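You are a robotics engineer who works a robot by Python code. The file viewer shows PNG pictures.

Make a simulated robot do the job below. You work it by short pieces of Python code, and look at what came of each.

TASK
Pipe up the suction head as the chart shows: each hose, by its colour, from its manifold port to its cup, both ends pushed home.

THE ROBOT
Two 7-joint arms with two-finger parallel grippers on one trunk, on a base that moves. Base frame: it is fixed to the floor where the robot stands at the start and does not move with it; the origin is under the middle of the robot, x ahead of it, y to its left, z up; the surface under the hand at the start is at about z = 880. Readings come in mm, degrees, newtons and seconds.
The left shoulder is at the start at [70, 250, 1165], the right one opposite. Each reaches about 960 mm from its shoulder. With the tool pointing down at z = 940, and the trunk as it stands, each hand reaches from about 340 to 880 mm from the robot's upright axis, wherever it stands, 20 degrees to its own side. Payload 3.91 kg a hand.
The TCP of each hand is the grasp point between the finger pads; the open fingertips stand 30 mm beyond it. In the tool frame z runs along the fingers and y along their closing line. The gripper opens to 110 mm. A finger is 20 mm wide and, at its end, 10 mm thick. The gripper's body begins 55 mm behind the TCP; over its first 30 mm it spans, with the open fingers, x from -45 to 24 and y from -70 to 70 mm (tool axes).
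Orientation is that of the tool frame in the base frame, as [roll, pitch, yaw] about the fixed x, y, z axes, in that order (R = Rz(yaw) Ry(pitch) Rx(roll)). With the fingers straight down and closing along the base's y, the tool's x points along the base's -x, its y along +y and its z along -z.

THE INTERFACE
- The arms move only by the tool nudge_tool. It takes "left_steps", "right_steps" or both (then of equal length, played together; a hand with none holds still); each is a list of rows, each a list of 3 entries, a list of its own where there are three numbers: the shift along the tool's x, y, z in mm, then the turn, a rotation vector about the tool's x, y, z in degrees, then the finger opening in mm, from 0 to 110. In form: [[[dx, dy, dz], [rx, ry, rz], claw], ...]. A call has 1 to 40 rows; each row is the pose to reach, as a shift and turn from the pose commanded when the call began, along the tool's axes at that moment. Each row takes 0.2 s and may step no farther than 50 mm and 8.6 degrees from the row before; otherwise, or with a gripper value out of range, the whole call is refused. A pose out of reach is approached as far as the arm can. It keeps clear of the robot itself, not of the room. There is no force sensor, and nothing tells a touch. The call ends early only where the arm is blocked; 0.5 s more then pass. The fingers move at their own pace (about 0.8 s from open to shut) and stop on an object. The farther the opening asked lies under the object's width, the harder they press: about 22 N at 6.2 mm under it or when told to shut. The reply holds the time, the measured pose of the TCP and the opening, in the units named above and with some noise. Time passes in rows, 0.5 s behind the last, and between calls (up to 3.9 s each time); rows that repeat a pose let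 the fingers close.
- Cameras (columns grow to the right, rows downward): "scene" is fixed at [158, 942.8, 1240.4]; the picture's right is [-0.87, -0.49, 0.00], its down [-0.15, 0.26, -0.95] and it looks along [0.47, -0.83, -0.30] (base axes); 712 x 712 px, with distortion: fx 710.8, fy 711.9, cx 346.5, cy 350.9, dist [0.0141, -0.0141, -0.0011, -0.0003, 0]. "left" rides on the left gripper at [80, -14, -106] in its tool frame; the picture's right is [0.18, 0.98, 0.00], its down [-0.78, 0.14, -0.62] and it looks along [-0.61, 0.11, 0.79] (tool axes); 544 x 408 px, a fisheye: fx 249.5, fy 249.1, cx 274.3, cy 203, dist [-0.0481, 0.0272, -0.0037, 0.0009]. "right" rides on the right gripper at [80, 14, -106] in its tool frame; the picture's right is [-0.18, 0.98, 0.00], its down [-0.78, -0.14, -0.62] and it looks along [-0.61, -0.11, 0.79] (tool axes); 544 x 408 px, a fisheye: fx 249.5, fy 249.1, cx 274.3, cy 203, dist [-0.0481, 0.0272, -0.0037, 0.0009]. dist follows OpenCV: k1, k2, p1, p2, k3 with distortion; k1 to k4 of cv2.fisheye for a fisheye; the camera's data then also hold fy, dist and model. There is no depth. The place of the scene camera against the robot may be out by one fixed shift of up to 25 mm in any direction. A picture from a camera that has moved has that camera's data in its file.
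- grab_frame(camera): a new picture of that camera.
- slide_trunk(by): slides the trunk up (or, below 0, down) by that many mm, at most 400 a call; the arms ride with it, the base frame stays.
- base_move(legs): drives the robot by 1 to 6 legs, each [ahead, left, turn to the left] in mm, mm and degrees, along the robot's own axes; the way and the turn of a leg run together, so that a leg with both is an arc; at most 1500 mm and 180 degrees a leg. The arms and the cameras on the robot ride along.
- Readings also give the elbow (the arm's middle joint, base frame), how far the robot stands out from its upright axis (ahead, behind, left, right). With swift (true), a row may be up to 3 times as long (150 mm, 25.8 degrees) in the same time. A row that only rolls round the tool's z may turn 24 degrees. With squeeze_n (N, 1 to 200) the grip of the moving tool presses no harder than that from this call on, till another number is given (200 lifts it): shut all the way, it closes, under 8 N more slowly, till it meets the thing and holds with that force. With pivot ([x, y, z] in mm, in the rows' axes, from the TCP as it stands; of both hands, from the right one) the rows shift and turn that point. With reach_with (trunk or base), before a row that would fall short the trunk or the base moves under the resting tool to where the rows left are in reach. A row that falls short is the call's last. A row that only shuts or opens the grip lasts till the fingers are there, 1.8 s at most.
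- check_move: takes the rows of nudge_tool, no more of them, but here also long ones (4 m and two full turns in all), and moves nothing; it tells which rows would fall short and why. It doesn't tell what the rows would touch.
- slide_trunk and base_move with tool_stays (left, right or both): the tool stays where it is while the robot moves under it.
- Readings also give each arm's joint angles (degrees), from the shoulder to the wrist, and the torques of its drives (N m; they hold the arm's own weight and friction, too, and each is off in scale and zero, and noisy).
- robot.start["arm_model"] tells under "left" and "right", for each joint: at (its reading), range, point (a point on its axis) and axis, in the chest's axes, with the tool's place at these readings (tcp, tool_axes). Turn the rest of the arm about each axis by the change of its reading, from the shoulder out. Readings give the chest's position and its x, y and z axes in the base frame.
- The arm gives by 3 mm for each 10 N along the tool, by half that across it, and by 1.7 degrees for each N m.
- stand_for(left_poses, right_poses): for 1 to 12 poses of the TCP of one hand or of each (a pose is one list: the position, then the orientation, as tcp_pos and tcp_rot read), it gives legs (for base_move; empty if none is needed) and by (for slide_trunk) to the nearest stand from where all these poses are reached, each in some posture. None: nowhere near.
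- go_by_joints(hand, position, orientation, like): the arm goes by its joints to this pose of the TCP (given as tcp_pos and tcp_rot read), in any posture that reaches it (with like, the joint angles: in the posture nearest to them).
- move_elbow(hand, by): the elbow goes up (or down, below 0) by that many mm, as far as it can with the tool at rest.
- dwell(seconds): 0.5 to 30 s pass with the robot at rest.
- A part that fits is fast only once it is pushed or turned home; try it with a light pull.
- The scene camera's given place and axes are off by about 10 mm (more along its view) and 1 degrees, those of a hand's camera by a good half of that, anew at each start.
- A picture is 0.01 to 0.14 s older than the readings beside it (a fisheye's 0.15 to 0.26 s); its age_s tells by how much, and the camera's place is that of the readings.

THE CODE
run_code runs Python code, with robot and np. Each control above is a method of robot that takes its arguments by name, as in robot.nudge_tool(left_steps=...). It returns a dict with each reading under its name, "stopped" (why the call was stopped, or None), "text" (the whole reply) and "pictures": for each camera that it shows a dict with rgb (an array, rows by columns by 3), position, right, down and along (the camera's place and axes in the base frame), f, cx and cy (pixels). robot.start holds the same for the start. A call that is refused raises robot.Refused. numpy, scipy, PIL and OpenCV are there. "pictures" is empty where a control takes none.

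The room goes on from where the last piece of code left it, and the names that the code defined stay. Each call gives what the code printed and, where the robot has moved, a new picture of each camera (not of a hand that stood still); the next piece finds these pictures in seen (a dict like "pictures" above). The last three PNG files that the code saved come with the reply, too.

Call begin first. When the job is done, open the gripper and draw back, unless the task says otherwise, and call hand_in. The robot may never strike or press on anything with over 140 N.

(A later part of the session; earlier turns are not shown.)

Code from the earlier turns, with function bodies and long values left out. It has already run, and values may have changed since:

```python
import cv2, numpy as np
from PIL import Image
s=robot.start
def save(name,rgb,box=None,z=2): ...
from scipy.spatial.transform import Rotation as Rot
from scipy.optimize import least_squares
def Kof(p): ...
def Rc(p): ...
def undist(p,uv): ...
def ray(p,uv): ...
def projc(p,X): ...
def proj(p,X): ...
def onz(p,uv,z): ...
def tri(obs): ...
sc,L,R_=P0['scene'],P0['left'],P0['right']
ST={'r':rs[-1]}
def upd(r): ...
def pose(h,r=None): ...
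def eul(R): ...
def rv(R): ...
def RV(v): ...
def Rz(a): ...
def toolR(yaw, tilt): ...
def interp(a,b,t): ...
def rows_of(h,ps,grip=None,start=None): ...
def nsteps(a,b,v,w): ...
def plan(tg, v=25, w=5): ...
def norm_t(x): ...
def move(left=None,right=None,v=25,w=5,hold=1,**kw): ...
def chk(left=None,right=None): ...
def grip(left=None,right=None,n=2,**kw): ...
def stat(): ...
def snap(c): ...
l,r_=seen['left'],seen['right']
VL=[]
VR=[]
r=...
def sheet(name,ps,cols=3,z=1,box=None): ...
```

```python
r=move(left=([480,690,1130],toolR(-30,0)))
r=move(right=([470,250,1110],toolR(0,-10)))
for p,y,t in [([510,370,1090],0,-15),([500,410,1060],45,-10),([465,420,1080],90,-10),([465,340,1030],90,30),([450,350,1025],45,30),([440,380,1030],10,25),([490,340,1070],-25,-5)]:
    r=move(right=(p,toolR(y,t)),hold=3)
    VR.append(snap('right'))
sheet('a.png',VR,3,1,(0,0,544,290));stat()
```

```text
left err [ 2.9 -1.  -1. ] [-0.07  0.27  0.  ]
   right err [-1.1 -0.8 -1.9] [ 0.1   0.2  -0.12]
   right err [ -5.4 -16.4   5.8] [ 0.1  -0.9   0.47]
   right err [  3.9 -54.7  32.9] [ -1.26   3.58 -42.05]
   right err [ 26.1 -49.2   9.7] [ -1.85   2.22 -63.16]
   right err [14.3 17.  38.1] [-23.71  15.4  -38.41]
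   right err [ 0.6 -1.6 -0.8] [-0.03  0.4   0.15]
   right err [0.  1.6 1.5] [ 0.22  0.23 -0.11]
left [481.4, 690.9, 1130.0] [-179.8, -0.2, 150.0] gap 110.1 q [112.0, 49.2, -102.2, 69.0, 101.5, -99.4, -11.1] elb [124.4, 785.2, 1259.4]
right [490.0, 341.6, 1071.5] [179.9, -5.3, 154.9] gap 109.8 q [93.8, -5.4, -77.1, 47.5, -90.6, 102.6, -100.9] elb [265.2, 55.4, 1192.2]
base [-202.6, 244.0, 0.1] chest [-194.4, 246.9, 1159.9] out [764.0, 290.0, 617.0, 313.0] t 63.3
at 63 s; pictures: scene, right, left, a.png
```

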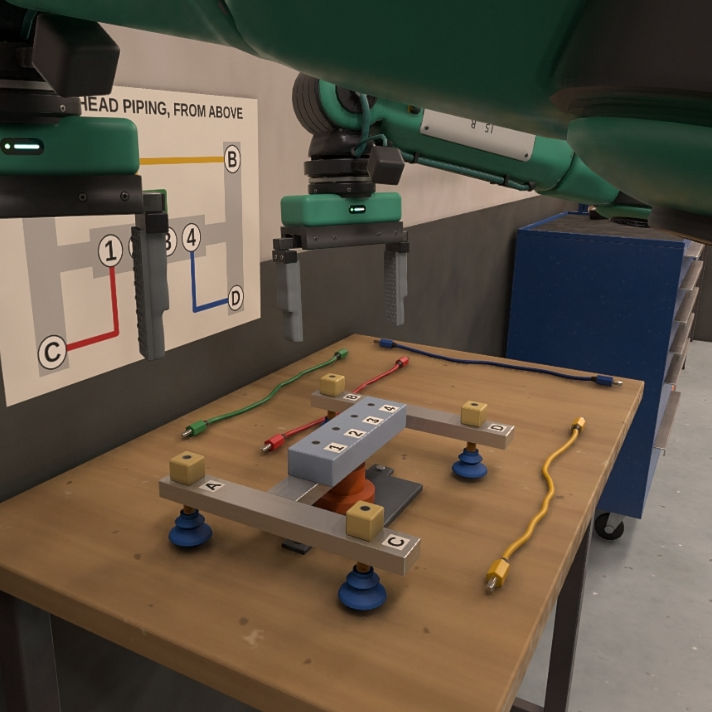

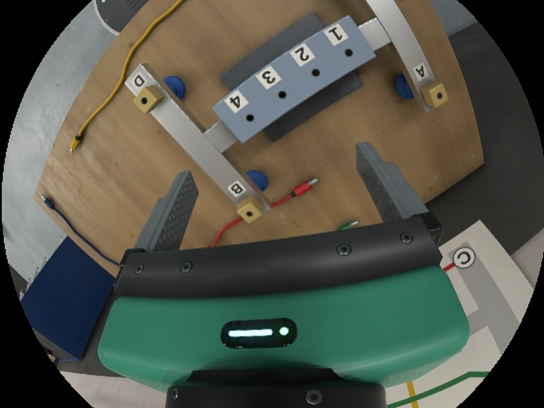

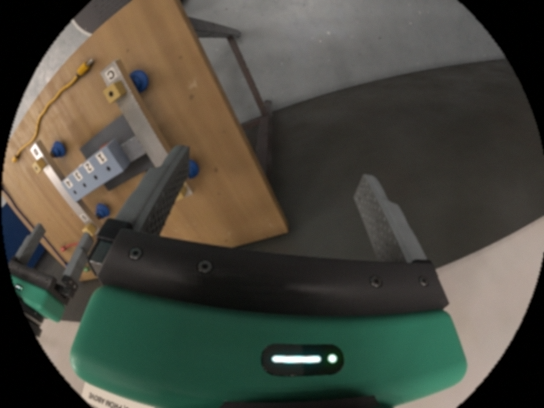

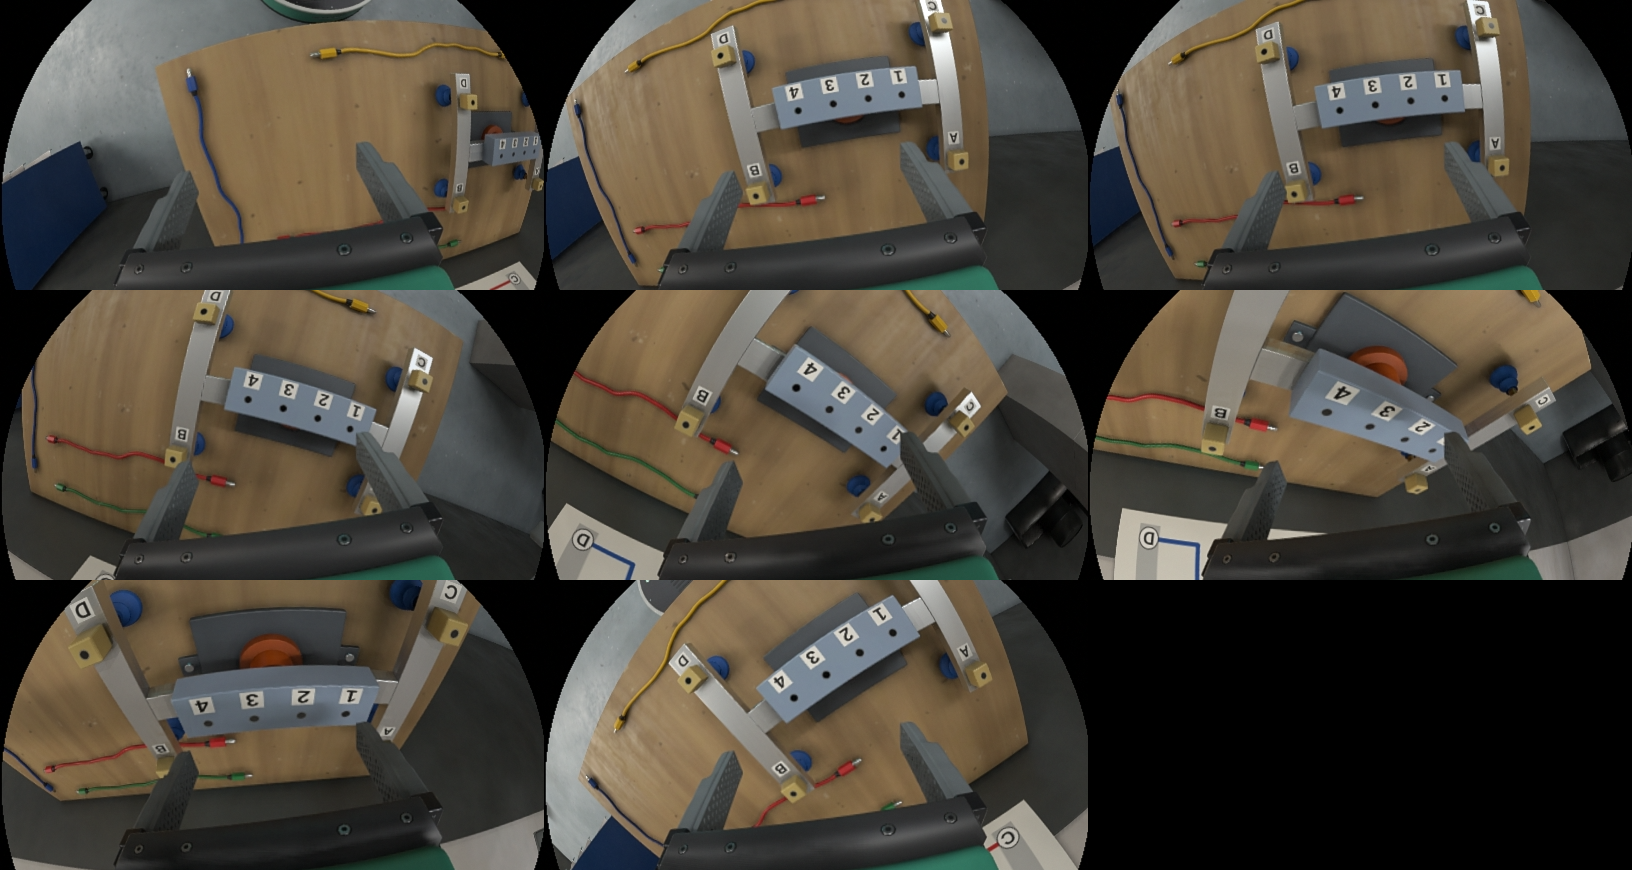

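```python
def blob(p,uv,rad,search=6):
    g=p['rgb'].astype(np.float32).sum(2)/3
    H,W=g.shape; u,v=uv
    if not(12<u<W-12 and 8<v<H-12): return None
    s1=max(rad*0.6,0.9)
    dog=cv2.GaussianBlur(g,(0,0),s1*2.2); dog=(dog-cv2.GaussianBlur(g,(0,0),s1))/(dog+10)
    x0,y0=max(int(u-search),0),max(int(v-search),0)
    w=dog[y0:int(v+search+2),x0:int(u+search+2)]
    j,i=np.unravel_index(w.argmax(),w.shape); c=np.array([x0+i,y0+j],float); q=w.max()
    yy,xx=np.mgrid[0:H,0:W]
    for it in range(4):
        d=np.hypot(xx-c[0],yy-c[1]); m=d<rad+1.5; ring=(d>=rad+1.0)&(d<rad+2.5)
        bg=np.median(g[ring]); lo=g[m].min(); wt=np.clip((bg-g[m])/(bg-lo+1e-6)-0.3,0,0.5)
        if wt.sum()<=0: return None
        c=np.array([(xx[m]*wt).sum(),(yy[m]*wt).sum()])/wt.sum()
    return c,q,(bg-lo)/bg
man={'1':[(0,(318,113)),(1,(327,59)),(2,(283,48)),(6,(316,138))],'2':[(0,(283,106)),(1,(291,81)),(2,(277,85)),(6,(291,108))],'3':[(0,(246,101)),(1,(256,106)),(2,(271,122)),(6,(263,77))],'4':[(0,(209,99)),(1,(222,132)),(2,(266,159)),(6,(234,48))],
'A':[(1,(427,102)),(3,(452,50)),(6,(292,229))],'B':[(1,(226,236)),(2,(330,225)),(6,(123,69))],'C':[(0,(389,56)),(6,(416,141))],'D':[(0,(158,22)),(1,(119,115)),(2,(183,208))]}
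HOLE={}
for k,o in man.items():
    X,e=tri([(VL[i],np.array(uv,float)) for i,uv in o]); HOLE[k]=X; print(k,X,np.abs(e).max())
```

```text
1 [458.69 443.31 970.09] 1.2766287490423451
2 [459.11 407.59 969.69] 1.779591160629991
3 [460.08 371.37 965.44] 1.5355057532529486
4 [461.35 334.83 967.56] 1.4438495867210008
A [541.22 516.53 964.66] 1.5993972762360613
B [550.78 263.14 957.39] 0.2823996105273068
C [373.92 508.7  967.83] 0.3826143596475049
D [373.72 254.76 948.85] 0.9909027052947863
at 63 s; pictures: none, as the robot has not moved
```

```python
NOM={'left':(np.array([80,-14,-106.]),None),'right':(np.array([80,14,-106.]),None)}
# nominal mount from picture data
for h,V in (('left',VL),('right',VR)):
    ts=[V_['poses'][h][1].T@(V_['position']-V_['poses'][h][0]) for V_ in V]
    Rs=Rot.from_matrix([V_['poses'][h][1].T@Rc(V_) for V_ in V])
    print(h,np.mean(ts,0),np.std(ts,0),np.std((Rs*Rs.mean().inv()).as_rotvec(degrees=True),0))
    NOM[h]=(np.mean(ts,0),Rs.mean().as_matrix())
CAL={'left':np.zeros(6),'right':np.zeros(6),'scene':np.zeros(6)}
def cal(p,c=None):
    c=CAL[p['cam']] if c is None else c
    if 'raw' not in p: p['raw']=(np.array(p['position']),Rc(p))
    t,R=p['raw']; q=dict(p); R2=R@RV(c[3:]); q['position']=t+R@c[:3]
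    q['right'],q['down'],q['along']=R2.T; return q
def toolpose(p):
    t,R=p.get('raw') or (p['position'],Rc(p)); tn,Rn=NOM[p['cam']]; Rt=R@Rn.T; return t-Rt@tn,Rt
S0=dict(sc);S0['cam']='scene'
def detect(views,search):
    obs=[]
    for vi,p in enumerate(views):
        q=cal(p)
        for k,X in HOLE.items():
            uv=proj(q,X)[0]; dist=np.linalg.norm(X-q['position']); rad=3.5*q['f']/dist
            b=blob(q,uv,rad,search)
            if b is None or b[1]<0.06 or b[2]<0.25: continue
            obs.append((p,k,b[0]))
    return obs
keys=list(HOLE)
def ba(obs,cams):
    def un(x): return {k:x[3*i:3*i+3] for i,k in enumerate(keys)},{c:x[24+6*i:30+6*i] for i,c in enumerate(cams)}
    def f(x):
        Hh,C=un(x); res=[proj(cal(p,C[p['cam']]),Hh[k])[0]-uv for p,k,uv in obs]
        return np.r_[np.concatenate(res),np.concatenate([C[c]/np.array([20,20,20,3,3,3.])*(0.3 if c=='scene' else 1) for c in cams])]
    x0=np.r_[np.concatenate([HOLE[k] for k in keys]),np.concatenate([CAL[c] for c in cams])]
    so=least_squares(f,x0,loss='soft_l1',f_scale=0.5); Hh,C=un(so.x); HOLE.update(Hh); CAL.update(C)
    return f(so.x)[:2*len(obs)].reshape(-1,2)
for srch in (5,3,2):
    obs=detect(VL+VR,srch); e=ba(obs,['left','right']); n=np.linalg.norm(e,axis=1)
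    print(len(obs),np.median(n),(n>1).sum())
obs=[o for o,m in zip(obs,n) if m<1.2]
scuv={'A':(187,457),'B':(332,376),'C':(365,508),'D':(474,404),'1':(315.5,442.5),'2':(336,428.5),'3':(354,416),'4':(371,404.5)}
obs+=[(S0,k,blob(S0,uv,3.5,2)[0]) for k,uv in scuv.items()]
e=ba(obs,['left','right','scene']); print(np.sqrt((e**2).mean()),e[-8:])
for k in keys: print(k,HOLE[k])
print(CAL)
```

```text
left [  79.75  -14.11 -105.37] [0.65 1.06 0.85] [0.05 0.07 0.07]
right [  80.16   14.64 -106.04] [0.51 0.67 0.88] [0.07 0.07 0.08]
94 0.6641042736459003 25
98 0.7103698082132092 25
98 0.7102938916853825 25
0.44031819876865225 [[ 0.34 -0.5 ]
 [ 0.02  0.38]
 [ 0.13  0.38]
 [ 0.38 -0.99]
 [-0.16 -0.18]
 [-0.2  -0.03]
 [-0.25  0.26]
 [-0.22  0.17]]
1 [458.91 442.94 967.28]
2 [459.94 406.93 967.14]
3 [460.92 370.99 966.89]
4 [461.88 334.94 966.84]
A [541.63 515.39 962.47]
B [548.13 266.27 961.32]
C [371.52 513.1  960.55]
D [378.56 261.78 961.15]
{'left': array([-4.04, -0.63,  2.5 ,  0.04,  0.77,  0.28]), 'right': array([-0.32,  3.52, -3.85, -0.07,  0.44,  0.43]), 'scene': array([12.21, 17.47, 14.99,  0.87, -0.13, -0.71])}
at 63 s; pictures: none, as the robot has not moved
```

```python
tg=([490,300,1090],toolR(-20,-5))
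r=move(right=tg,hold=0); print(r['t'],pose('right')[0]-tg[0],r['chest position'])
for i in range(6):
    p=snap('right'); tp=toolpose(p)[0]; q=cal(p); b=blob(q,proj(q,HOLE['4'])[0],4.5,3)[0]
    r=upd(robot.dwell(seconds=0.5)); print(r['t'],tp-tg[0],pose('right')[0]-tg[0],r['chest position'],b,b-proj(q,HOLE['4'])[0])
```

```text
64.2 [ 0.6  0.9 -1. ] [-194.4, 246.6, 1159.9]
64.7 [ 0.7   1.08 -1.56] [ 0.6  0.7 -1. ] [-194.4, 246.5, 1159.9] [289.94  89.34] [-0.19 -0.86]
65.2 [ 0.71  0.78 -1.68] [ 0.6  0.9 -1. ] [-194.4, 246.6, 1159.9] [289.6  89.4] [-0.83 -0.67]
65.7 [ 0.72  0.97 -1.67] [ 0.6  0.9 -1. ] [-194.4, 246.6, 1159.9] [289.54  89.4 ] [-0.72 -0.74]
66.2 [ 0.72  1.07 -1.67] [ 0.6  0.9 -1. ] [-194.4, 246.6, 1159.9] [289.48  89.44] [-0.68 -0.74]
66.7 [ 0.72  1.07 -1.67] [ 0.6  0.9 -1. ] [-194.4, 246.6, 1159.9] [289.47  89.44] [-0.7  -0.75]
67.2 [ 0.72  1.07 -1.67] [ 0.6  0.9 -1. ] [-194.4, 246.6, 1159.9] [289.49  89.43] [-0.67 -0.76]
at 67 s; pictures: scene, right
```

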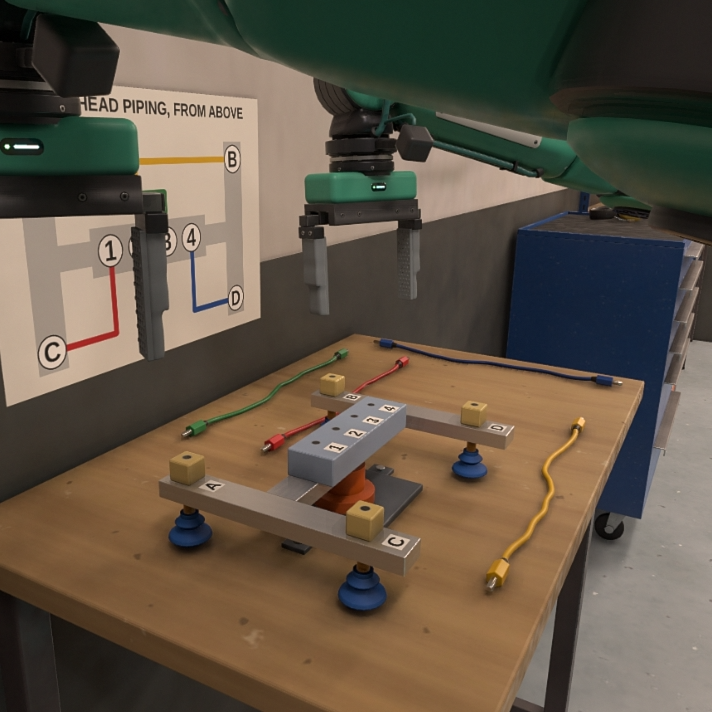

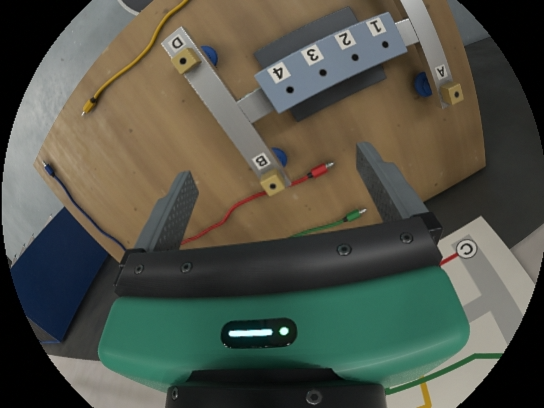

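```python
HOLE_pic=dict(HOLE);CAL_pic=dict(CAL)
def viaTCP(p):
    q=dict(p); t,R=p['poses'][p['cam']]; tn,Rn=NOM[p['cam']]; q['raw']=(t+R@tn,R@Rn); return q
allv=VL+VR
for name,views in (('pic',allv),('tcp',[viaTCP(p) for p in allv])):
    ob=detect(views,3); e=ba(ob,['left','right']); n=np.linalg.norm(e,axis=1); print(name,len(ob),np.median(n),(n>1).sum(),CAL['left'],CAL['right'])
    for vi,p in enumerate(views):
        m=[i for i,o in enumerate(ob) if o[0] is p]
        print('  ',vi,len(m),np.median(e[m],0),e[m].std(0),toolpose(allv[vi])[0]-p['poses'][p['cam']][0] if name=='pic' else '')
    for k in keys: print(k,HOLE[k],end='; ')
    print()
```

```text
pic 98 0.7102822001799638 25 [-3.95 -0.25  2.78  0.13  0.73  0.36] [-0.24  3.89 -3.72  0.02  0.44  0.42]
   0 6 [0.06 0.46] [0.13 0.17] [ 0.22  0.12 -0.2 ]
   1 7 [0.71 0.92] [0.56 0.3 ] [-0.97 -0.66  0.44]
   2 6 [-0.22 -0.3 ] [0.22 0.21] [0.07 0.53 1.25]
   3 5 [ 0.41 -1.66] [0.16 0.77] [ 0.59 -0.6  -0.29]
   4 6 [-0.96 -0.47] [0.63 0.75] [ 1.37  0.64 -1.46]
   5 6 [-0.71  0.88] [0.25 0.39] [-0.77  0.77  0.38]
   6 7 [ 0.62 -0.62] [0.32 0.32] [ 2.09 -0.58 -0.22]
   7 5 [-0.28 -0.09] [0.14 0.06] [-0.03 -0.64  0.92]
   8 8 [-0.6   1.23] [0.31 0.29] [-0.57 -0.7  -0.18]
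   9 8 [ 0.44 -0.14] [0.17 0.07] [ 0.71 -0.12  0.9 ]
   10 8 [ 0.53 -0.27] [0.17 0.08] [0.42 1.03 0.1 ]
   11 7 [-0.09 -0.15] [0.37 0.89] [ 0.89  0.08 -1.22]
   12 6 [0.17 0.62] [0.13 0.33] [ 0.01  0.03 -1.1 ]
   13 6 [-0.67  0.08] [0.3  0.39] [-1.33  1.11  0.4 ]
   14 7 [-0.07 -0.39] [0.2  0.28] [ 0.22  0.1  -0.62]
1 [458.6  442.93 967.61]; 2 [459.68 407.   967.44]; 3 [460.7  371.05 967.29]; 4 [461.68 335.06 967.19]; A [540.83 515.14 963.76]; B [548.17 266.29 961.02]; C [371.54 513.47 960.46]; D [378.57 262.17 961.65]; 
tcp 98 0.6184981151084001 26 [-3.17  0.58  2.27  0.29  0.46  0.12] [-0.17  2.62 -5.21 -0.39  0.43  0.31]
   0 6 [ 0.54 -0.17] [0.16 0.17] 
   1 7 [-0.47  0.45] [0.21 0.19] 
   2 6 [-0.04 -0.11] [0.26 0.23] 
   3 5 [ 0.26 -0.3 ] [0.05 0.04] 
   4 6 [ 0.35 -0.81] [0.32 0.55] 
   5 6 [-0.04  1.21] [0.11 0.56] 
   6 7 [-0.46 -0.3 ] [0.27 0.42] 
   7 5 [0.17 0.1 ] [0.15 0.05] 
   8 8 [-1.74  0.38] [0.49 0.22] 
   9 8 [-0.08  0.02] [0.21 0.13] 
   10 8 [ 1.14 -0.13] [0.2 0.1] 
   11 7 [-0.41 -0.18] [0.5  1.15] 
   12 6 [0.41 0.34] [0.29 0.3 ] 
   13 6 [ 0.36 -0.14] [0.43 0.32] 
   14 7 [-0.43 -0.08] [0.55 0.4 ] 
1 [457.99 442.24 968.82]; 2 [458.97 406.44 968.63]; 3 [460.   370.59 968.39]; 4 [461.03 334.7  968.15]; A [540.33 515.86 963.99]; B [548.15 266.04 961.9 ]; C [371.24 511.42 961.9 ]; D [378.27 261.75 962.32];
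at 67 s; pictures: none, as the robot has not moved
```

```python
NOM['left']=(np.array([80,-14,-106.]),NOM['left'][1]);NOM['right']=(np.array([80,14,-106.]),NOM['right'][1])
def avgpose(p):
    q=dict(p)
    if p['cam']=='scene': q['raw']=(np.array(p['position']),Rc(p)); return q
    t,R=p['poses'][p['cam']]; tn,Rn=NOM[p['cam']]
    t1,R1=t+R@tn,R@Rn; t2,R2=p.get('raw') or (p['position'],Rc(p))
    q['raw']=interp((t1,R1),(t2,R2),0.5); return q
AV=[avgpose(p) for p in allv]
def ba2(views,obs):
    cams=['left','right']; nv=len(views); idx={id(v):i for i,v in enumerate(views)}
    grp=[[o for o in obs if o[0] is v] for v in views]
    def un(x): return {k:x[3*i:3*i+3] for i,k in enumerate(keys)},{c:x[24+6*i:30+6*i] for i,c in enumerate(cams)},x[36:].reshape(nv,6)
    def f(x):
        Hh,C,D=un(x); res=[]
        for i,v in enumerate(views):
            if grp[i]: res.append(((proj(cal(v,C[v['cam']]+D[i]),[Hh[k] for _,k,_ in grp[i]])-np.array([uv for *_,uv in grp[i]]))/0.15).ravel())
        return np.r_[np.concatenate(res),np.concatenate([C[c]/np.array([4,4,4,.6,.6,.6]) for c in cams]),(D/np.array([.4,.4,.4,.06,.06,.06])).ravel()]
    x0=np.r_[np.concatenate([HOLE[k] for k in keys]),np.concatenate([CAL[c] for c in cams]),np.zeros(nv*6)]
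    so=least_squares(f,x0,loss='soft_l1',f_scale=1.5); Hh,C,D=un(so.x); HOLE.update(Hh); CAL.update(C)
    cov=np.linalg.inv(so.jac.T@so.jac); print('sd',np.sqrt(np.diag(cov))[:36])
    return f(so.x)[:2*len(obs)].reshape(-1,2)*0.15,D
ob=detect(AV,3); e,D=ba2(AV,ob); n=np.linalg.norm(e,axis=1); print(np.median(n),np.sort(n)[-12:])
ob=[o for o,m in zip(ob,n) if m<0.5]; e,D=ba2(AV,ob); print(np.sqrt((e**2).mean())); print(D.std(0))
for k in keys: print(k,HOLE[k])
print(CAL)
for a,b in ('12','23','34','AB','CD','AC','BD','AD','BC'): print(a,b,round(np.linalg.norm(HOLE[a]-HOLE[b]),2),end='; ')
```

```text
sd [0.23 0.27 0.44 0.22 0.25 0.43 0.22 0.25 0.43 0.23 0.26 0.44 0.33 0.41 0.48 0.31 0.34 0.48 0.34 0.4  0.48 0.3  0.35 0.46 0.32 0.43 0.52 0.06 0.07 0.07 0.36
 0.46 0.53 0.08 0.06 0.07]
0.06961157763278789 [0.15 0.16 0.17 0.17 0.18 0.19 0.2  0.22 0.25 0.26 0.28 0.36]
sd [0.23 0.27 0.44 0.22 0.25 0.43 0.22 0.25 0.43 0.23 0.26 0.44 0.33 0.41 0.48 0.31 0.34 0.48 0.34 0.4  0.48 0.3  0.35 0.46 0.32 0.43 0.52 0.06 0.07 0.07 0.36
 0.46 0.53 0.08 0.06 0.07]
0.07348279543521773
[0.41 0.35 0.43 0.03 0.04 0.05]
1 [458.4  442.57 967.84]
2 [459.41 406.59 967.91]
3 [460.41 370.63 967.96]
4 [461.4  334.66 968.  ]
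A [541.45 516.1  961.81]
B [548.24 266.04 962.  ]
C [371.51 511.52 961.73]
D [378.59 261.44 962.16]
{'left': array([-2.46, -0.86,  2.45, -0.06,  0.31,  0.04]), 'right': array([-0.19,  2.86, -4.62, -0.32,  0.47,  0.33]), 'scene': array([12.21, 17.47, 14.99,  0.87, -0.13, -0.71])}
1 2 36.0; 2 3 35.97; 3 4 35.98; A B 250.15; C D 250.18; A C 170.0; B D 169.71; A D 302.28; B C 302.48;
at 67 s; pictures: none, as the robot has not moved
```

```python
so_=[(k,blob(S0,uv,3.5,2)[0]) for k,uv in scuv.items()]
def fs(c): return np.r_[((proj(cal(S0,c),[HOLE[k] for k,_ in so_])-np.array([u for _,u in so_]))/0.2).ravel(),c/np.array([20,20,20,1,1,1])]
x=least_squares(fs,CAL['scene']).x; CAL['scene']=x; print(x,fs(x)[:16]*0.2)
class Short(Exception): pass
def move(left=None,right=None,v=25,w=5,hold=1,check=True,tol=6,**kw):
    tg={h:norm_t(x) for h,x in (('left',left),('right',right)) if x is not None}
    pl=plan(tg,v,w); n=len(next(iter(pl.values())))
    for h in pl: pl[h]+=[pl[h][-1]]*hold
    n+=hold
    for i in range(0,n,40):
        a={h+'_steps':rows_of(h,pl[h][i:i+40]) for h in pl}
        if check:
            c=robot.check_move(**a)
            if 'every row is in reach' not in c['text']: raise Short(c['text'])
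        r=upd(robot.nudge_tool(**a,**kw))
        if r['stopped']: raise Short(r['text'])
    for h in tg:
        p,R=pose(h); e=p-tg[h][-1][0]; er=rv(R@tg[h][-1][1].T)
        if np.linalg.norm(e)>3 or np.linalg.norm(er)>1: print('  ',h,'err',e,er)
        if np.linalg.norm(e)>tol or np.linalg.norm(er)>3: raise Short(r['text'])
    return r
def look(c):
    return cal(avgpose(snap(c)))
r=move(right=[([400,150,1090],toolR(0,-5)),([330,70,990],toolR(0,-5))])
Y=[look('right')]
r=move(right=([320,70,945],toolR(0,0)));Y.append(look('right'))
r=move(right=([312,50,945],toolR(-50,10)));Y.append(look('right'))
sheet('a.png',Y,2,2,(100,30,450,280));stat()
```

```text
[11.4  13.26 13.    0.6  -0.09 -1.34] [-0.13  0.03  0.05 -0.15 -0.03 -0.1  -0.13 -0.03  0.11  0.01  0.08  0.06  0.03  0.13  0.03  0.05]
left [481.5, 690.4, 1130.1] [-179.8, -0.2, 150.0] gap 110.1 q [112.2, 49.0, -102.1, 68.3, 101.6, -99.8, -11.5] elb [124.0, 785.3, 1256.4]
right [310.4, 50.4, 945.5] [-179.8, 10.0, 129.7] gap 109.8 q [88.9, 45.7, -91.7, 119.7, -100.3, 93.8, -55.5] elb [167.3, -276.6, 1149.6]
base [-202.6, 244.1, 0.1] chest [-195.8, 246.3, 1154.5] out [734.0, 290.0, 615.0, 591.0] t 74.1
at 74 s; pictures: scene, right, a.png
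```

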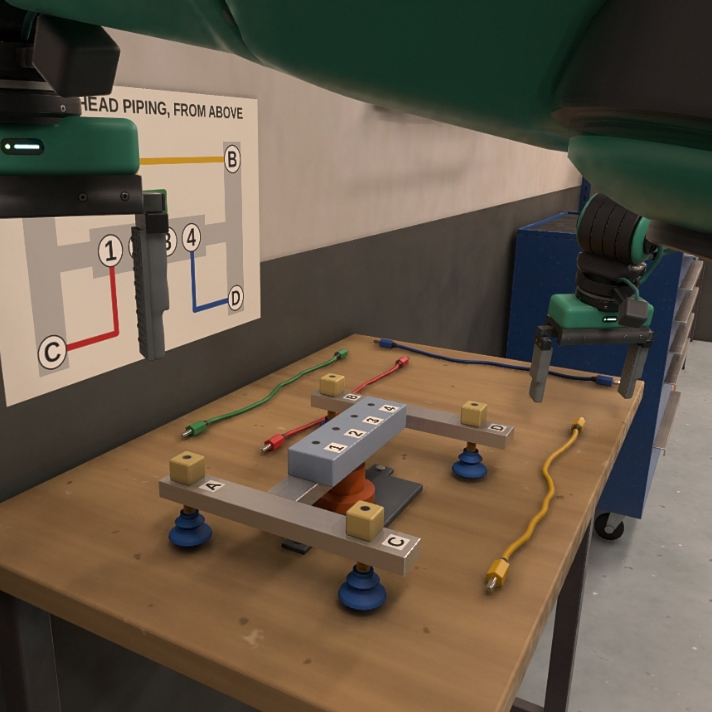

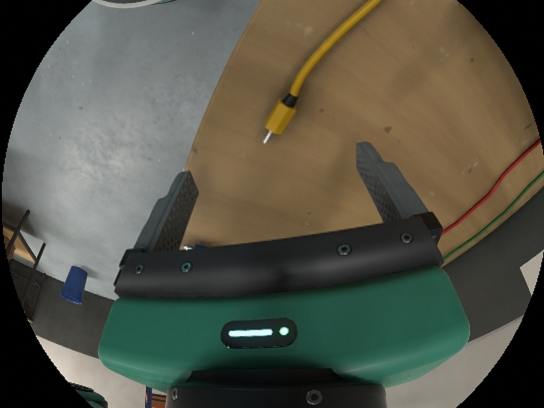

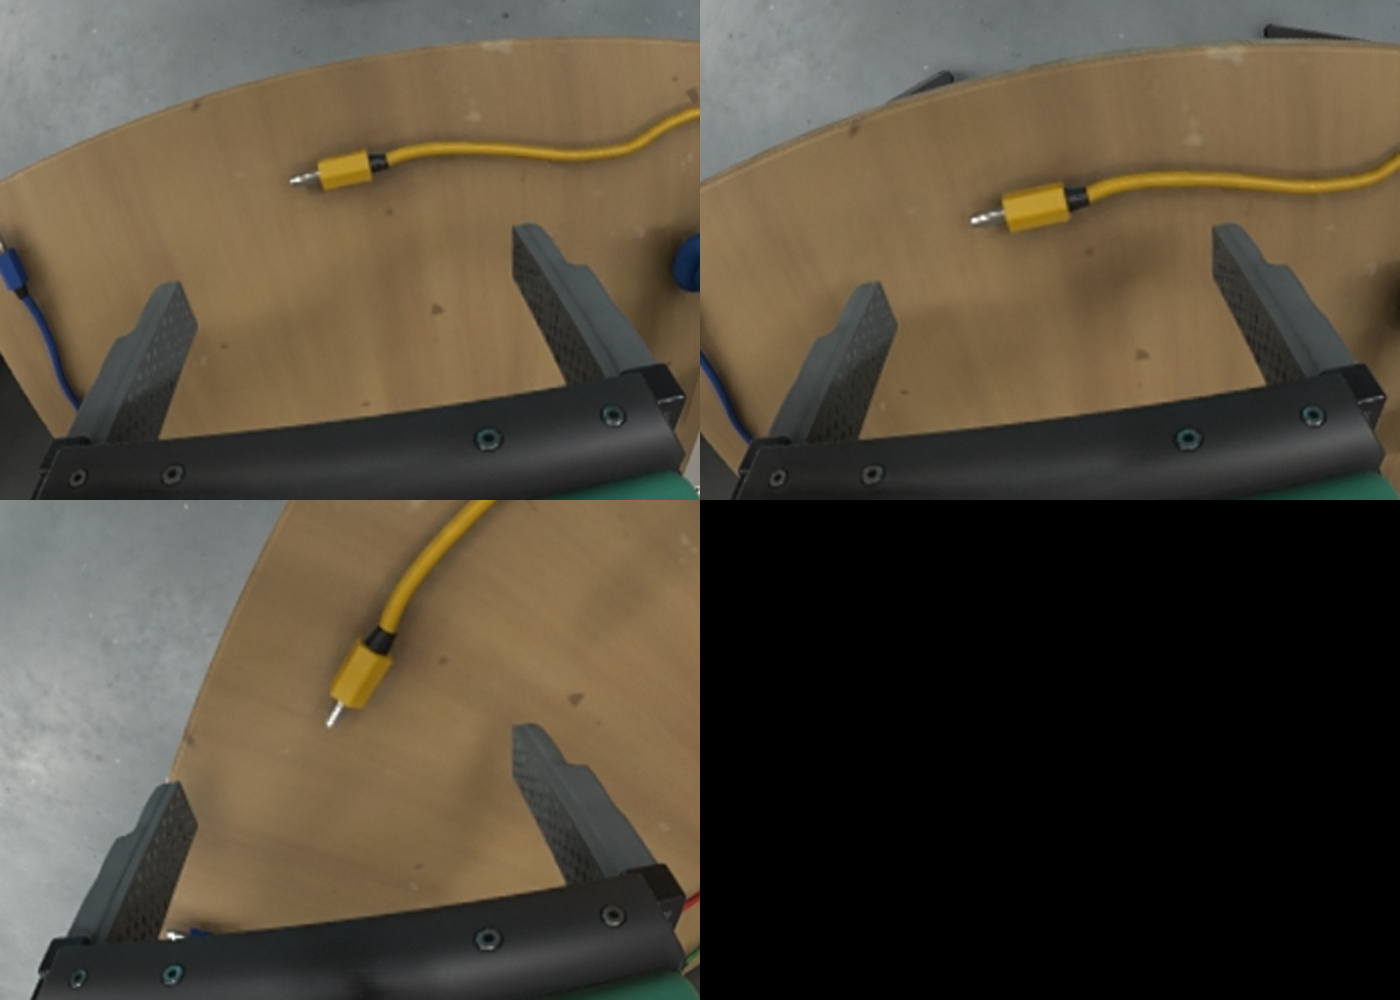

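```python
def plane(p,c,ex,ey,half=(40,40),ppm=8,grid=10,marks=()):
    # picture of the plane through c; columns along ex, rows (up) along ey
    W,H=int(2*half[0]*ppm),int(2*half[1]*ppm); ex=np.array(ex,float);ey=np.array(ey,float);c=np.array(c,float)
    a=(np.arange(W)-W/2)/ppm;b=-(np.arange(H)-H/2)/ppm;A,B=np.meshgrid(a,b)
    X=c+A.reshape(-1,1)*ex+B.reshape(-1,1)*ey
    Xc=(X-p['position'])@Rc(p)
    if p['model']=='fisheye': uv=projc(p,Xc)
    else:
        x,y=Xc[:,0]/Xc[:,2],Xc[:,1]/Xc[:,2];r2=x*x+y*y;k=p['dist'];s_=1+k[0]*r2+k[1]*r2*r2
        uv=np.c_[p['f']*(x*s_+2*k[2]*x*y+k[3]*(r2+2*x*x))+p['cx'],p['fy']*(y*s_+k[2]*(r2+2*y*y)+2*k[3]*x*y)+p['cy']]
    im=cv2.remap(p['rgb'],uv[:,0].reshape(H,W).astype(np.float32),uv[:,1].reshape(H,W).astype(np.float32),cv2.INTER_CUBIC)
    if grid:
        o=im.copy()
        for g in np.arange(-(half[0]//grid)*grid,half[0]+1,grid):
            x=int(W/2+g*ppm);cv2.line(o,(x,0),(x,H),(255,255,255) if g else (0,255,255),1);cv2.putText(im,'%d'%g,(x+2,12),0,0.4,(255,255,255),1);cv2.putText(o,'%d'%g,(x+2,12),0,0.4,(255,255,255),1)
        for g in np.arange(-(half[1]//grid)*grid,half[1]+1,grid):
            y=int(H/2-g*ppm);cv2.line(o,(0,y),(W,y),(255,255,255) if g else (0,255,255),1);cv2.putText(im,'%d'%g,(2,y-2),0,0.4,(255,255,255),1);cv2.putText(o,'%d'%g,(2,y-2),0,0.4,(255,255,255),1)
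        im=cv2.addWeighted(im,0.65,o,0.35,0)
    return im
def top(p,c,**k): return plane(p,c,[0,-1,0],[1,0,0],**k)
def z2(u,v,i): return np.array([100+(u-700*(i%2)+0.5)/2-0.5,30+(v-500*(i//2)+0.5)/2-0.5])
print('tip',tri([(Y[0],z2(290,183,0)),(Y[1],z2(971,221,1)),(Y[2],z2(329,726,2))]))
print('boot',tri([(Y[0],z2(387,160,0)),(Y[1],z2(1088,196,1)),(Y[2],z2(387,628,2))]))
print('spot',tri([(Y[0],z2(437,310,0)),(Y[1],z2(1142,354,1)),(Y[2],z2(576,699,2))]))
print('spot2',tri([(Y[0],z2(389,211,0)),(Y[1],z2(1090,252,1)),(Y[2],z2(442,661,2))]))
sheet('a.png',[top(p,[310,70,887],half=(32,24)) for p in Y],3)
```

```text
tip (array([309.38,  43.87, 886.96]), [array([ 0.07, -0.17]), array([-0.19, -0.05]), array([0.27, 0.11])])
boot (array([306.81,  88.35, 887.4 ]), [array([-0.1 ,  0.37]), array([ 0.35, -0.85]), array([0.15, 0.48])])
spot (array([391.61, 103.03, 879.22]), [array([-0.34, -0.21]), array([0.17, 0.08]), array([ 0.29, -0.01])])
spot2 (array([332.8 ,  85.77, 881.83]), [array([-0.03,  0.09]), array([ 0.1 , -0.69]), array([0.4 , 0.51])])
at 74 s; pictures: a.png
```

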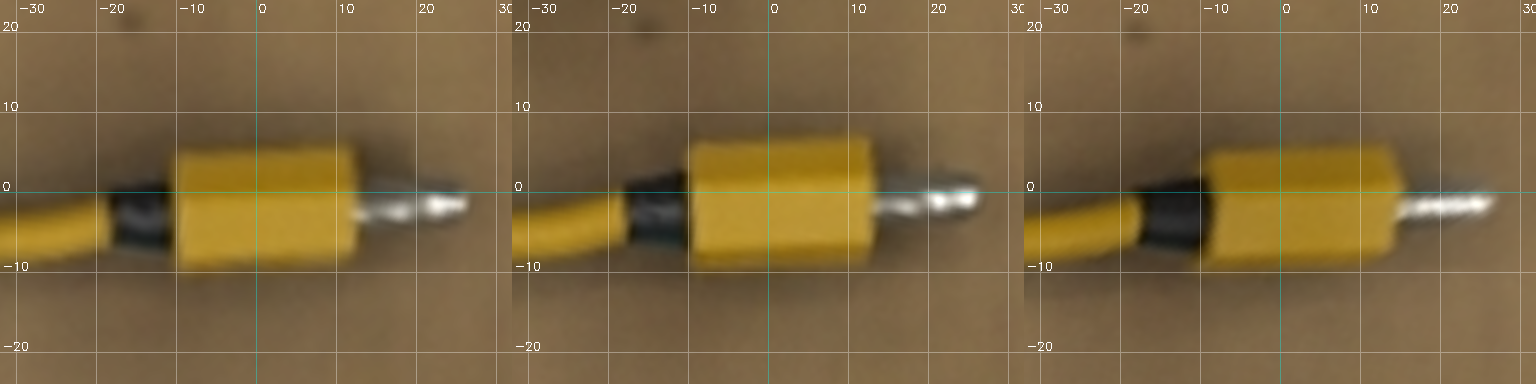

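```python
AM=s['arm_model']
def rod(a,t):
    K=np.array([[0,-a[2],a[1]],[a[2],0,-a[0]],[-a[1],a[0],0]]); return np.eye(3)+np.sin(t)*K+(1-np.cos(t))*K@K
MD={h:dict(at=np.array(AM[h]['at']),pt=np.array(AM[h]['point']),ax=np.array([np.array(a)/np.linalg.norm(a) for a in AM[h]['axis']]),rg=np.array(AM[h]['range']),tcp=np.array(AM[h]['tcp']),R=Rot.from_matrix(np.array(AM[h]['tool_axes']).T).as_matrix()) for h in AM}
def fk(h,q):
    m=MD[h];R=np.eye(3);t=np.zeros(3);pts=[];axs=[]
    for i in range(7):
        pts.append(R@m['pt'][i]+t);axs.append(R@m['ax'][i])
        Ri=rod(m['ax'][i],np.radians(q[i]-m['at'][i])); t=t+R@(m['pt'][i]-Ri@m['pt'][i]); R=R@Ri
    return R@m['tcp']+t,R@m['R'],np.array(pts),np.array(axs)
def chest():
    r=ST['r']; return np.array(r['chest position']),np.array(r['chest axes']).T
for h in MD:
    p,R,pts,_=fk(h,ST['r'][h+'_joint angles']); c,Rch=chest(); print(c+Rch@p,eul(Rch@R),pose(h)[0],eul(pose(h)[1]),c+Rch@pts[3])
def ik(h,P,R,q0,c,yaw=0,it=60,pull=0.05):
    m=MD[h];q=np.array(q0,float);Rb=Rz(yaw);P=Rb.T@(np.array(P)-c);R=Rb.T@R;mid=m['rg'].mean(1);hw=(m['rg'][:,1]-m['rg'][:,0])/2
    for k in range(it):
        p,Rq,pts,axs=fk(h,q); e=np.r_[P-p,200*np.radians(rv(R@Rq.T))]
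        J=np.vstack([np.cross(axs,p-pts).T,200*axs.T]); Ji=J.T@np.linalg.inv(J@J.T+25*np.eye(6))
        u=(q-mid)/hw; g=-np.sign(u)*np.abs(u)**5*pull*(k<it-8)*3
        dq=Ji@e+(np.eye(7)-np.linalg.pinv(J)@J)@g; dq*=min(1,0.25/(np.abs(dq).max()+1e-9)); q=np.clip(q+np.degrees(dq),m['rg'][:,0],m['rg'][:,1])
    p,Rq,pts,_=fk(h,q); return q,np.linalg.norm(P-p)+3*np.linalg.norm(rv(R@Rq.T)),c+Rb@pts[3]
def simpath(h,seq,c,q0=None,yaw=0):
    q=np.array(ST['r'][h+'_joint angles']) if q0 is None else q0; prev=None
    for t in seq:
        t=(np.array(t[0],float),t[1]); worst=0
        if prev is not None:
            n=int(max(1,nsteps(prev,t,60,15)))
            for k in range(1,n): a=interp(prev,t,k/n); q,e,el=ik(h,*a,q,np.array(c,float),yaw,it=16); worst=max(worst,e)
        q,e,el=ik(h,*t,q,np.array(c,float),yaw); prev=t
        print(h,t[0].round(),'q',q.round(),'err %.1f worst %.1f'%(e,worst),'elb',el.round())
    return q
def insR(phi,T=70): return toolR(phi+180,-T)
for cz in (1160,1300):
    c=[-200,300,cz]; print(c)
    simpath('left',[([400,500,1100],toolR(0,0)),([305,425,910],toolR(90,20)),([330,450,1050],insR(-90)),([440,415,1000],insR(-25)),([541,535,990],insR(-70)),([350,511,990],insR(0))],c)
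    simpath('right',[([400,100,1100],toolR(0,0)),([308,75,910],toolR(-90,20)),([330,200,1050],insR(90)),([545,245,1000],insR(80)),([440,360,990],insR(25)),([440,443,990],insR(0))],c)
```

```text
[ 476.83  688.43 1132.87] [179.92  -0.04 150.01] [ 481.5  690.4 1130.1] [-179.8   -0.2  150. ] [ 125.47  785.13 1256.02]
[306.48  49.56 949.13] [179.8   10.03 129.63] [310.4  50.4 945.5] [-179.8   10.   129.7] [ 165.62 -275.97 1148.12]
[-200, 300, 1160]
left [ 400.  500. 1100.] q [109.  40. -98.  95. 105. -93.  54.] err 0.0 worst 0.0 elb [ 169.  789. 1264.]
left [305. 425. 910.] q [  96.   26. -109.  108.   88.  -93.  172.] err 0.0 worst 0.0 elb [ 232.  706. 1197.]
left [ 330.  450. 1050.] q [ 51.  55. -47. 110. 126. -57. 125.] err 0.0 worst 0.0 elb [  63.  868. 1021.]
left [ 440.  415. 1000.] q [ 20. -15.   1. 119.  14. -75. 155.] err 0.0 worst 6.4 elb [ 18. 444. 805.]
left [541. 535. 990.] q [ 45.  25. -12.  73.  91. -78. 122.] err 0.0 worst 0.0 elb [136. 716. 918.]
left [350. 511. 990.] q [  7. -20.   3. 136.  -7. -72. 163.] err 0.0 worst 0.0 elb [-68. 410. 791.]
right [ 400.  100. 1100.] q [ 110.   39.  -99.   94.  -74.   93. -126.] err 0.0 worst 0.0 elb [ 169. -189. 1268.]
right [308.  75. 910.] q [  98.   39. -112.  113.  -96.   92.  -16.] err 0.0 worst 0.0 elb [ 184. -191. 1199.]
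right [ 330.  200. 1050.] q [ 67.  54. -68. 111. -50.  45. -55.] err 0.0 worst 0.0 elb [  99. -264. 1069.]
right [ 545.  245. 1000.] q [ 68.  29. -66.  69. -54.  51. -65.] err 0.0 worst 0.0 elb [ 202. -129. 1037.]
right [440. 360. 990.] q [  84.   21. -100.  108. -164.   61.   90.] err 41.6 worst 0.0 elb [ 243.  -79. 1120.]
right [440. 443. 990.] q [ 101.   -7. -118.   91. -149.   82.  118.] err 0.0 worst 0.0 elb [ 254.  116. 1229.]
[-200, 300, 1300]
left [ 400.  500. 1100.] q [ 93.  41. -96.  98.  92. -86.  56.] err 0.0 worst 0.0 elb [ 179.  797. 1317.]
left [305. 425. 910.] q [  63.   27.  -89.  101.   59. -103.  165.] err 0.0 worst 0.0 elb [ 193.  710. 1136.]
left [ 330.  450. 1050.] q [ 29.  46. -36. 104. 114. -62. 115.] err 0.0 worst 0.0 elb [  22.  826. 1058.]
left [ 440.  415. 1000.] q [  8. -13.   1. 109.  22. -55. 146.] err 0.0 worst 0.0 elb [-60. 461. 917.]
left [541. 535. 990.] q [ 38.  21. -11.  62.  90. -75. 105.] err 0.0 worst 0.0 elb [ 111.  690. 1018.]
left [350. 511. 990.] q [ -7. -21.   7. 125.   3. -47. 156.] err 0.0 worst 0.0 elb [-160.  405.  928.]
right [ 400.  100. 1100.] q [  95.   41.  -98.   98.  -87.   85. -123.] err 0.0 worst 0.0 elb [ 181. -197. 1323.]
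right [308.  75. 910.] q [  79.   37. -109.  105. -112.   87.  -16.] err 0.0 worst 0.0 elb [ 188. -180. 1232.]
right [ 330.  200. 1050.] q [ 49.  50. -65. 105. -54.  44. -70.] err 0.0 worst 0.0 elb [  76. -247. 1131.]
right [ 545.  245. 1000.] q [ 57.  24. -61.  59. -55.  52. -80.] err 0.0 worst 0.0 elb [ 184.  -95. 1104.]
right [440. 360. 990.] q [ 63.  20. -96.  98. -10. -55. -91.] err 0.0 worst 0.0 elb [ 207.  -71. 1129.]
right [440. 443. 990.] q [ 52.  -2. -83.  81. -18. -81. -95.] err 0.0 worst 0.0 elb [ 182.   81. 1057.]
at 74 s; pictures: none, as the robot has not moved
```

```python
r=upd(robot.slide_trunk(by=110))
grip(left=50,right=50,n=1)
Sc=cal(avgpose(dict(S0)))
print(onz(Sc,(491.5,589),887),onz(Sc,(505,558),887))
r=move(right=([308,70,965],toolR(-88,20)))
r=move(left=[([380,560,1180],toolR(20,5)),([300,450,1080],toolR(70,15)),([296,440,985],toolR(85,20))]);stat()
```

```text
gap 49.6 50.7
[288.22 451.39 887.  ] [292.77 403.53 887.  ]
left [294.9, 441.6, 985.2] [-179.9, 20.2, -94.9] gap 49.6 q [100.2, 34.1, -117.5, 116.0, 82.7, -86.5, 166.3] elb [206.6, 708.1, 1311.4]
right [307.5, 69.1, 964.5] [179.8, 19.9, 91.8] gap 50.7 q [80.9, 35.4, -97.1, 111.6, -106.9, 100.6, -14.1] elb [209.1, -218.8, 1204.8]
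base [-202.6, 244.1, 0.1] chest [-194.9, 245.1, 1259.6] out [564.0, 290.0, 541.0, 537.0] t 85.0
at 85 s; pictures: scene, right, left
```

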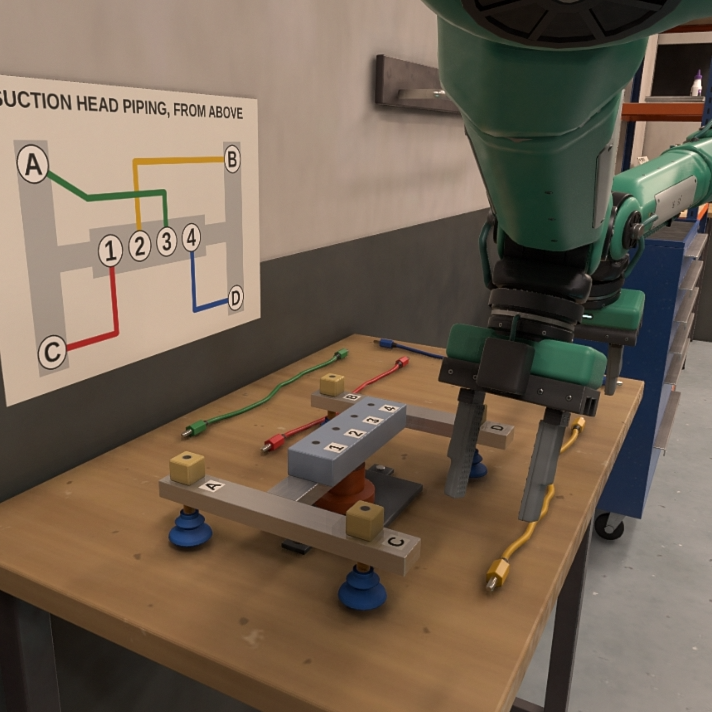

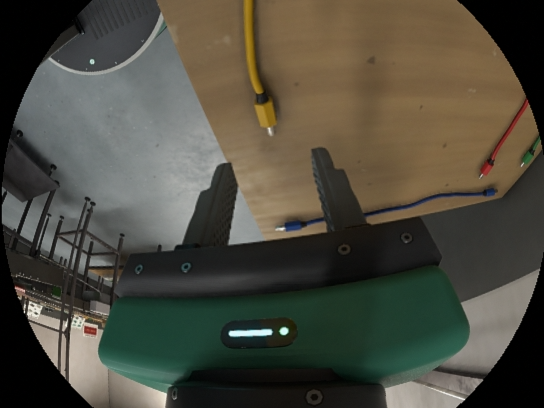

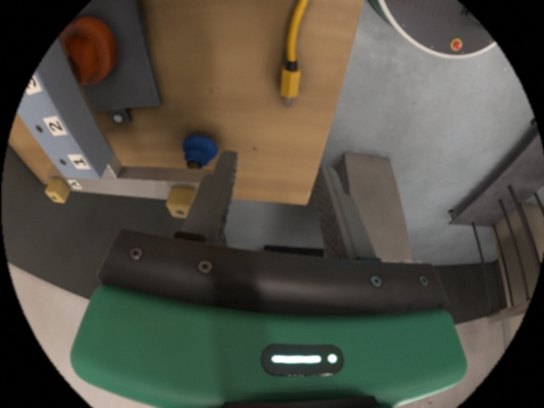

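```python
from scipy.spatial import ConvexHull
from scipy.optimize import minimize
def unit(v): v=np.array(v,float); return v/np.linalg.norm(v)
def plugparts(o,a,side):
    a=unit(a);side=unit(side-a*(side@a));up=np.cross(a,side)
    def ring(s_,r,n,ph=0): t=np.radians(ph+np.arange(n)*360/n); return o+s_*a+r*(np.outer(np.cos(t),side)+np.outer(np.sin(t),up))
    return dict(body=np.vstack([ring(0,8.08,6,30),ring(-22,8.08,6,30)]),stem=np.vstack([ring(0,3,12),ring(12.5,3,12),ring(14,2.2,12)]),boot=np.vstack([ring(-22,4.6,12),ring(-30,3.6,12)]))
def vview(p,c,upv,half=(22,30),ppm=9):
    d=unit(np.array(c)-p['position']); ey=unit(upv-d*(d@upv)); ex=np.cross(d,ey)
    im=plane(p,c,ex,ey,half,ppm,grid=0); H,W=im.shape[:2]; L=np.linalg.norm(np.array(c)-p['position'])
    def pr(X):
        Q=np.atleast_2d(X)-p['position']; Q=Q*(L/(Q@d))[:,None]; return np.c_[W/2+Q@ex*ppm,H/2-Q@ey*ppm]
    return im,pr
def drawhull(im,uv,col):
    h=cv2.convexHull((uv*16).astype(np.int32)); cv2.polylines(im,[h],True,col,1,cv2.LINE_AA,4)
def bright(im,g=0.7): return (255*(im/255.)**g).astype(np.uint8)
def overlay(p,o,a,side,holes=(),half=(22,30),ppm=9,c=None,draw=True):
    im,pr=vview(p,o-6*a if c is None else c,-np.array(a),half,ppm); im=bright(im)
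    if draw:
        for k,X in plugparts(o,a,side).items(): drawhull(im,pr(X),(0,255,255))
        for k in holes:
            t=np.arange(24)*np.pi/12; drawhull(im,pr(HOLE[k]+3.4*np.c_[np.cos(t),np.sin(t),0*t]),(255,0,255))
    return im
def colourness(im,col):
    f=im.astype(np.float32)+3;r,g,b=f[...,0],f[...,1],f[...,2];S=r+g+b
    return {'yellow':(0.5*(r+g)-b)/S,'red':(r-g)/S,'green':(g-r)/S,'blue':(b-r)/S}[col]
def softpoly(uv,pts,sg):
    h=ConvexHull(uv); d=(pts@h.equations[:,:2].T+h.equations[:,2]).max(1); return 1/(1+np.exp(np.clip(d/sg,-30,30)))
def fit_table(ps,o,yaw,col,z=887.):
    # silhouette fit, plug level on the table
    x=np.array([o[0],o[1],yaw],float)
    for it in range(3):
        o=np.array([x[0],x[1],z]);a=Rz(x[2])[:,0];data=[]
        for p in ps:
            im,pr=vview(p,o-10*a,-a,(18,24),3);H,W=im.shape[:2];yy,xx=np.mgrid[0:H,0:W];pts=np.c_[xx.ravel(),yy.ravel()].astype(float)
            hose=softpoly(pr(np.array([o+s_*a+w_*Rz(90)@a for s_ in(-28,-70) for w_ in(-9,9)])),pts,0.5)
            F=im.reshape(-1,3).astype(float); data.append((pr,pts,F,1-hose))
        def f(x):
            o=np.array([x[0],x[1],z]);a=Rz(x[2])[:,0];P=plugparts(o,a,Rz(90)@a);res=[]
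            for (pr,pts,F,w),p in zip(data,ps):
                mb=softpoly(pr(P['body']),pts,1.0);mo=softpoly(pr(P['boot']),pts,1.0);ms=softpoly(pr(P['stem']),pts,1.0)
                if (p['position']-o)@a<-22: mb=mb*(1-mo);ms=ms*(1-mb)
                elif (p['position']-o)@a>0: mb=mb*(1-ms);mo=mo*(1-mb)
                else: mo=mo*(1-mb);ms=ms*(1-mb)
                A=np.c_[np.ones(len(pts)),mb,mo,ms]*w[:,None]
                Ft=np.c_[colourness(F,col)*10,F.sum(1)/600]*w[:,None]
                co=np.linalg.lstsq(A,Ft,rcond=None)[0];res.append((A@co-Ft).ravel())
            return np.concatenate(res)
        x=least_squares(f,x,diff_step=None,x_scale=[1,1,4],max_nfev=30).x
    return np.array([x[0],x[1],z]),x[2]
pl,pr_=look('left'),look('right')
oL,yL=fit_table([pl],onz(pl,(289,96),887),95,'yellow'); oR,yR=fit_table([pr_],onz(pr_,(268,124),887),-88,'yellow')
print(oL,yL,oR,yR,[fit_table([p],oR,-88,'yellow') for p in Y],fit_table([Sc],oL,95,'yellow'))
def ovt(p,o,y,**k): a=Rz(y)[:,0]; return overlay(p,o,a,Rz(90)@a,**k)
sheet('a.png',[ovt(pl,oL,yL),ovt(Sc,oL,yL),ovt(pr_,oR,yR),ovt(Y[1],oR,yR)],4)
```

```text
[292.81 435.85 887.  ] 92.22561639694311 [307.65  58.48 887.  ] -87.24097480978371 [(array([308.43,  59.07, 887.  ]), np.float64(-87.1508889159109)), (array([309.  ,  58.49, 887.  ]), np.float64(-86.64561716176254)), (array([308.38,  59.07, 887.  ]), np.float64(-86.9020106010675))] (array([290.94, 437.92, 887.  ]), np.float64(93.57267826292295))
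at 85 s; pictures: a.png
```

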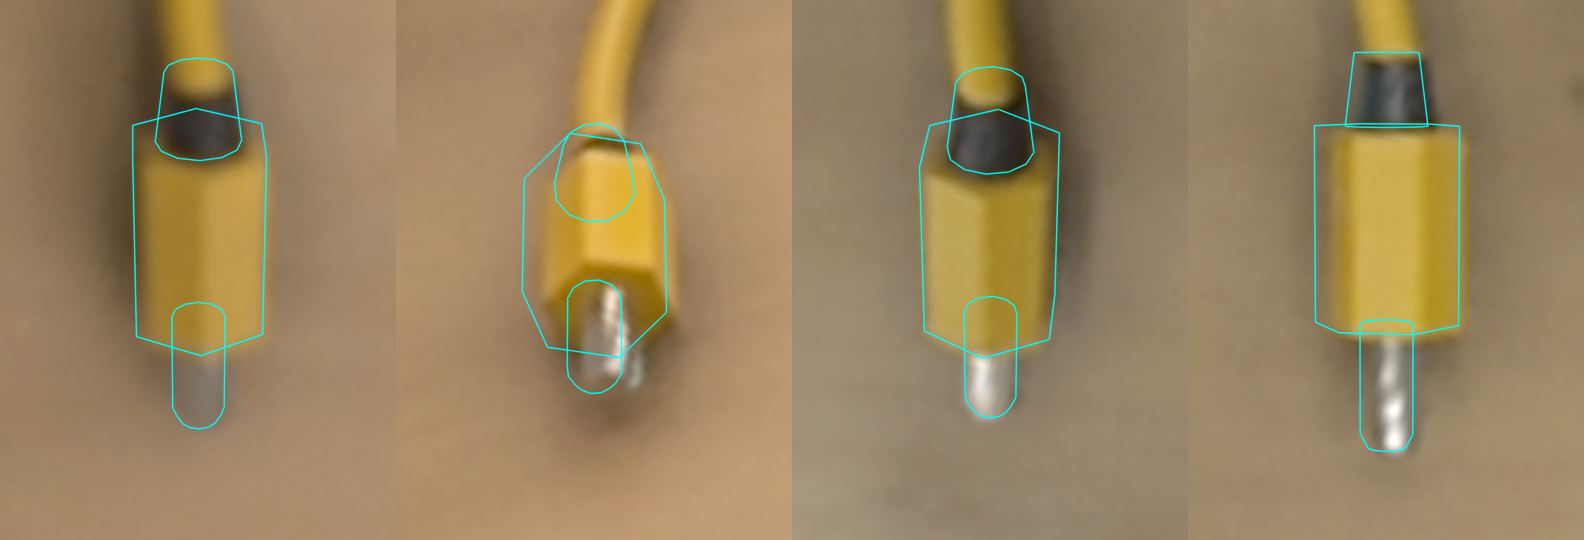

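```python
def tpose(p):
    # tool pose that belongs to a calibrated hand picture
    tn,Rn=NOM[p['cam']];c=CAL[p['cam']];Rn2=Rn@RV(c[3:]);tn2=tn+Rn@c[:3];Rt=Rc(p)@Rn2.T;return p['position']-Rt@tn2,Rt
def fingerview(p,tp,gap,half=(45,28),ppm=8):
    t,R=tp; im,pr=vview(p,t+R@[0,0,22],-R[:,2],half,ppm); im=bright(im,0.6)
    for sg in(-1,1):
        drawhull(im,pr(t+np.array([[x,sg*gap/2,z] for x in(-10,10) for z in(30,0)])@R.T),(0,255,255))
        drawhull(im,pr(t+np.array([[x,sg*(gap/2+w),30] for x in(-10,10) for w in(0,10)])@R.T),(255,0,255))
    return im
ps_=look('scene')
sheet('a.png',[fingerview(pl,tpose(pl),49.6),fingerview(pr_,tpose(pr_),50.7),fingerview(ps_,tpose(pl),49.6)],2)
```

```text
at 85 s; pictures: a.png
```

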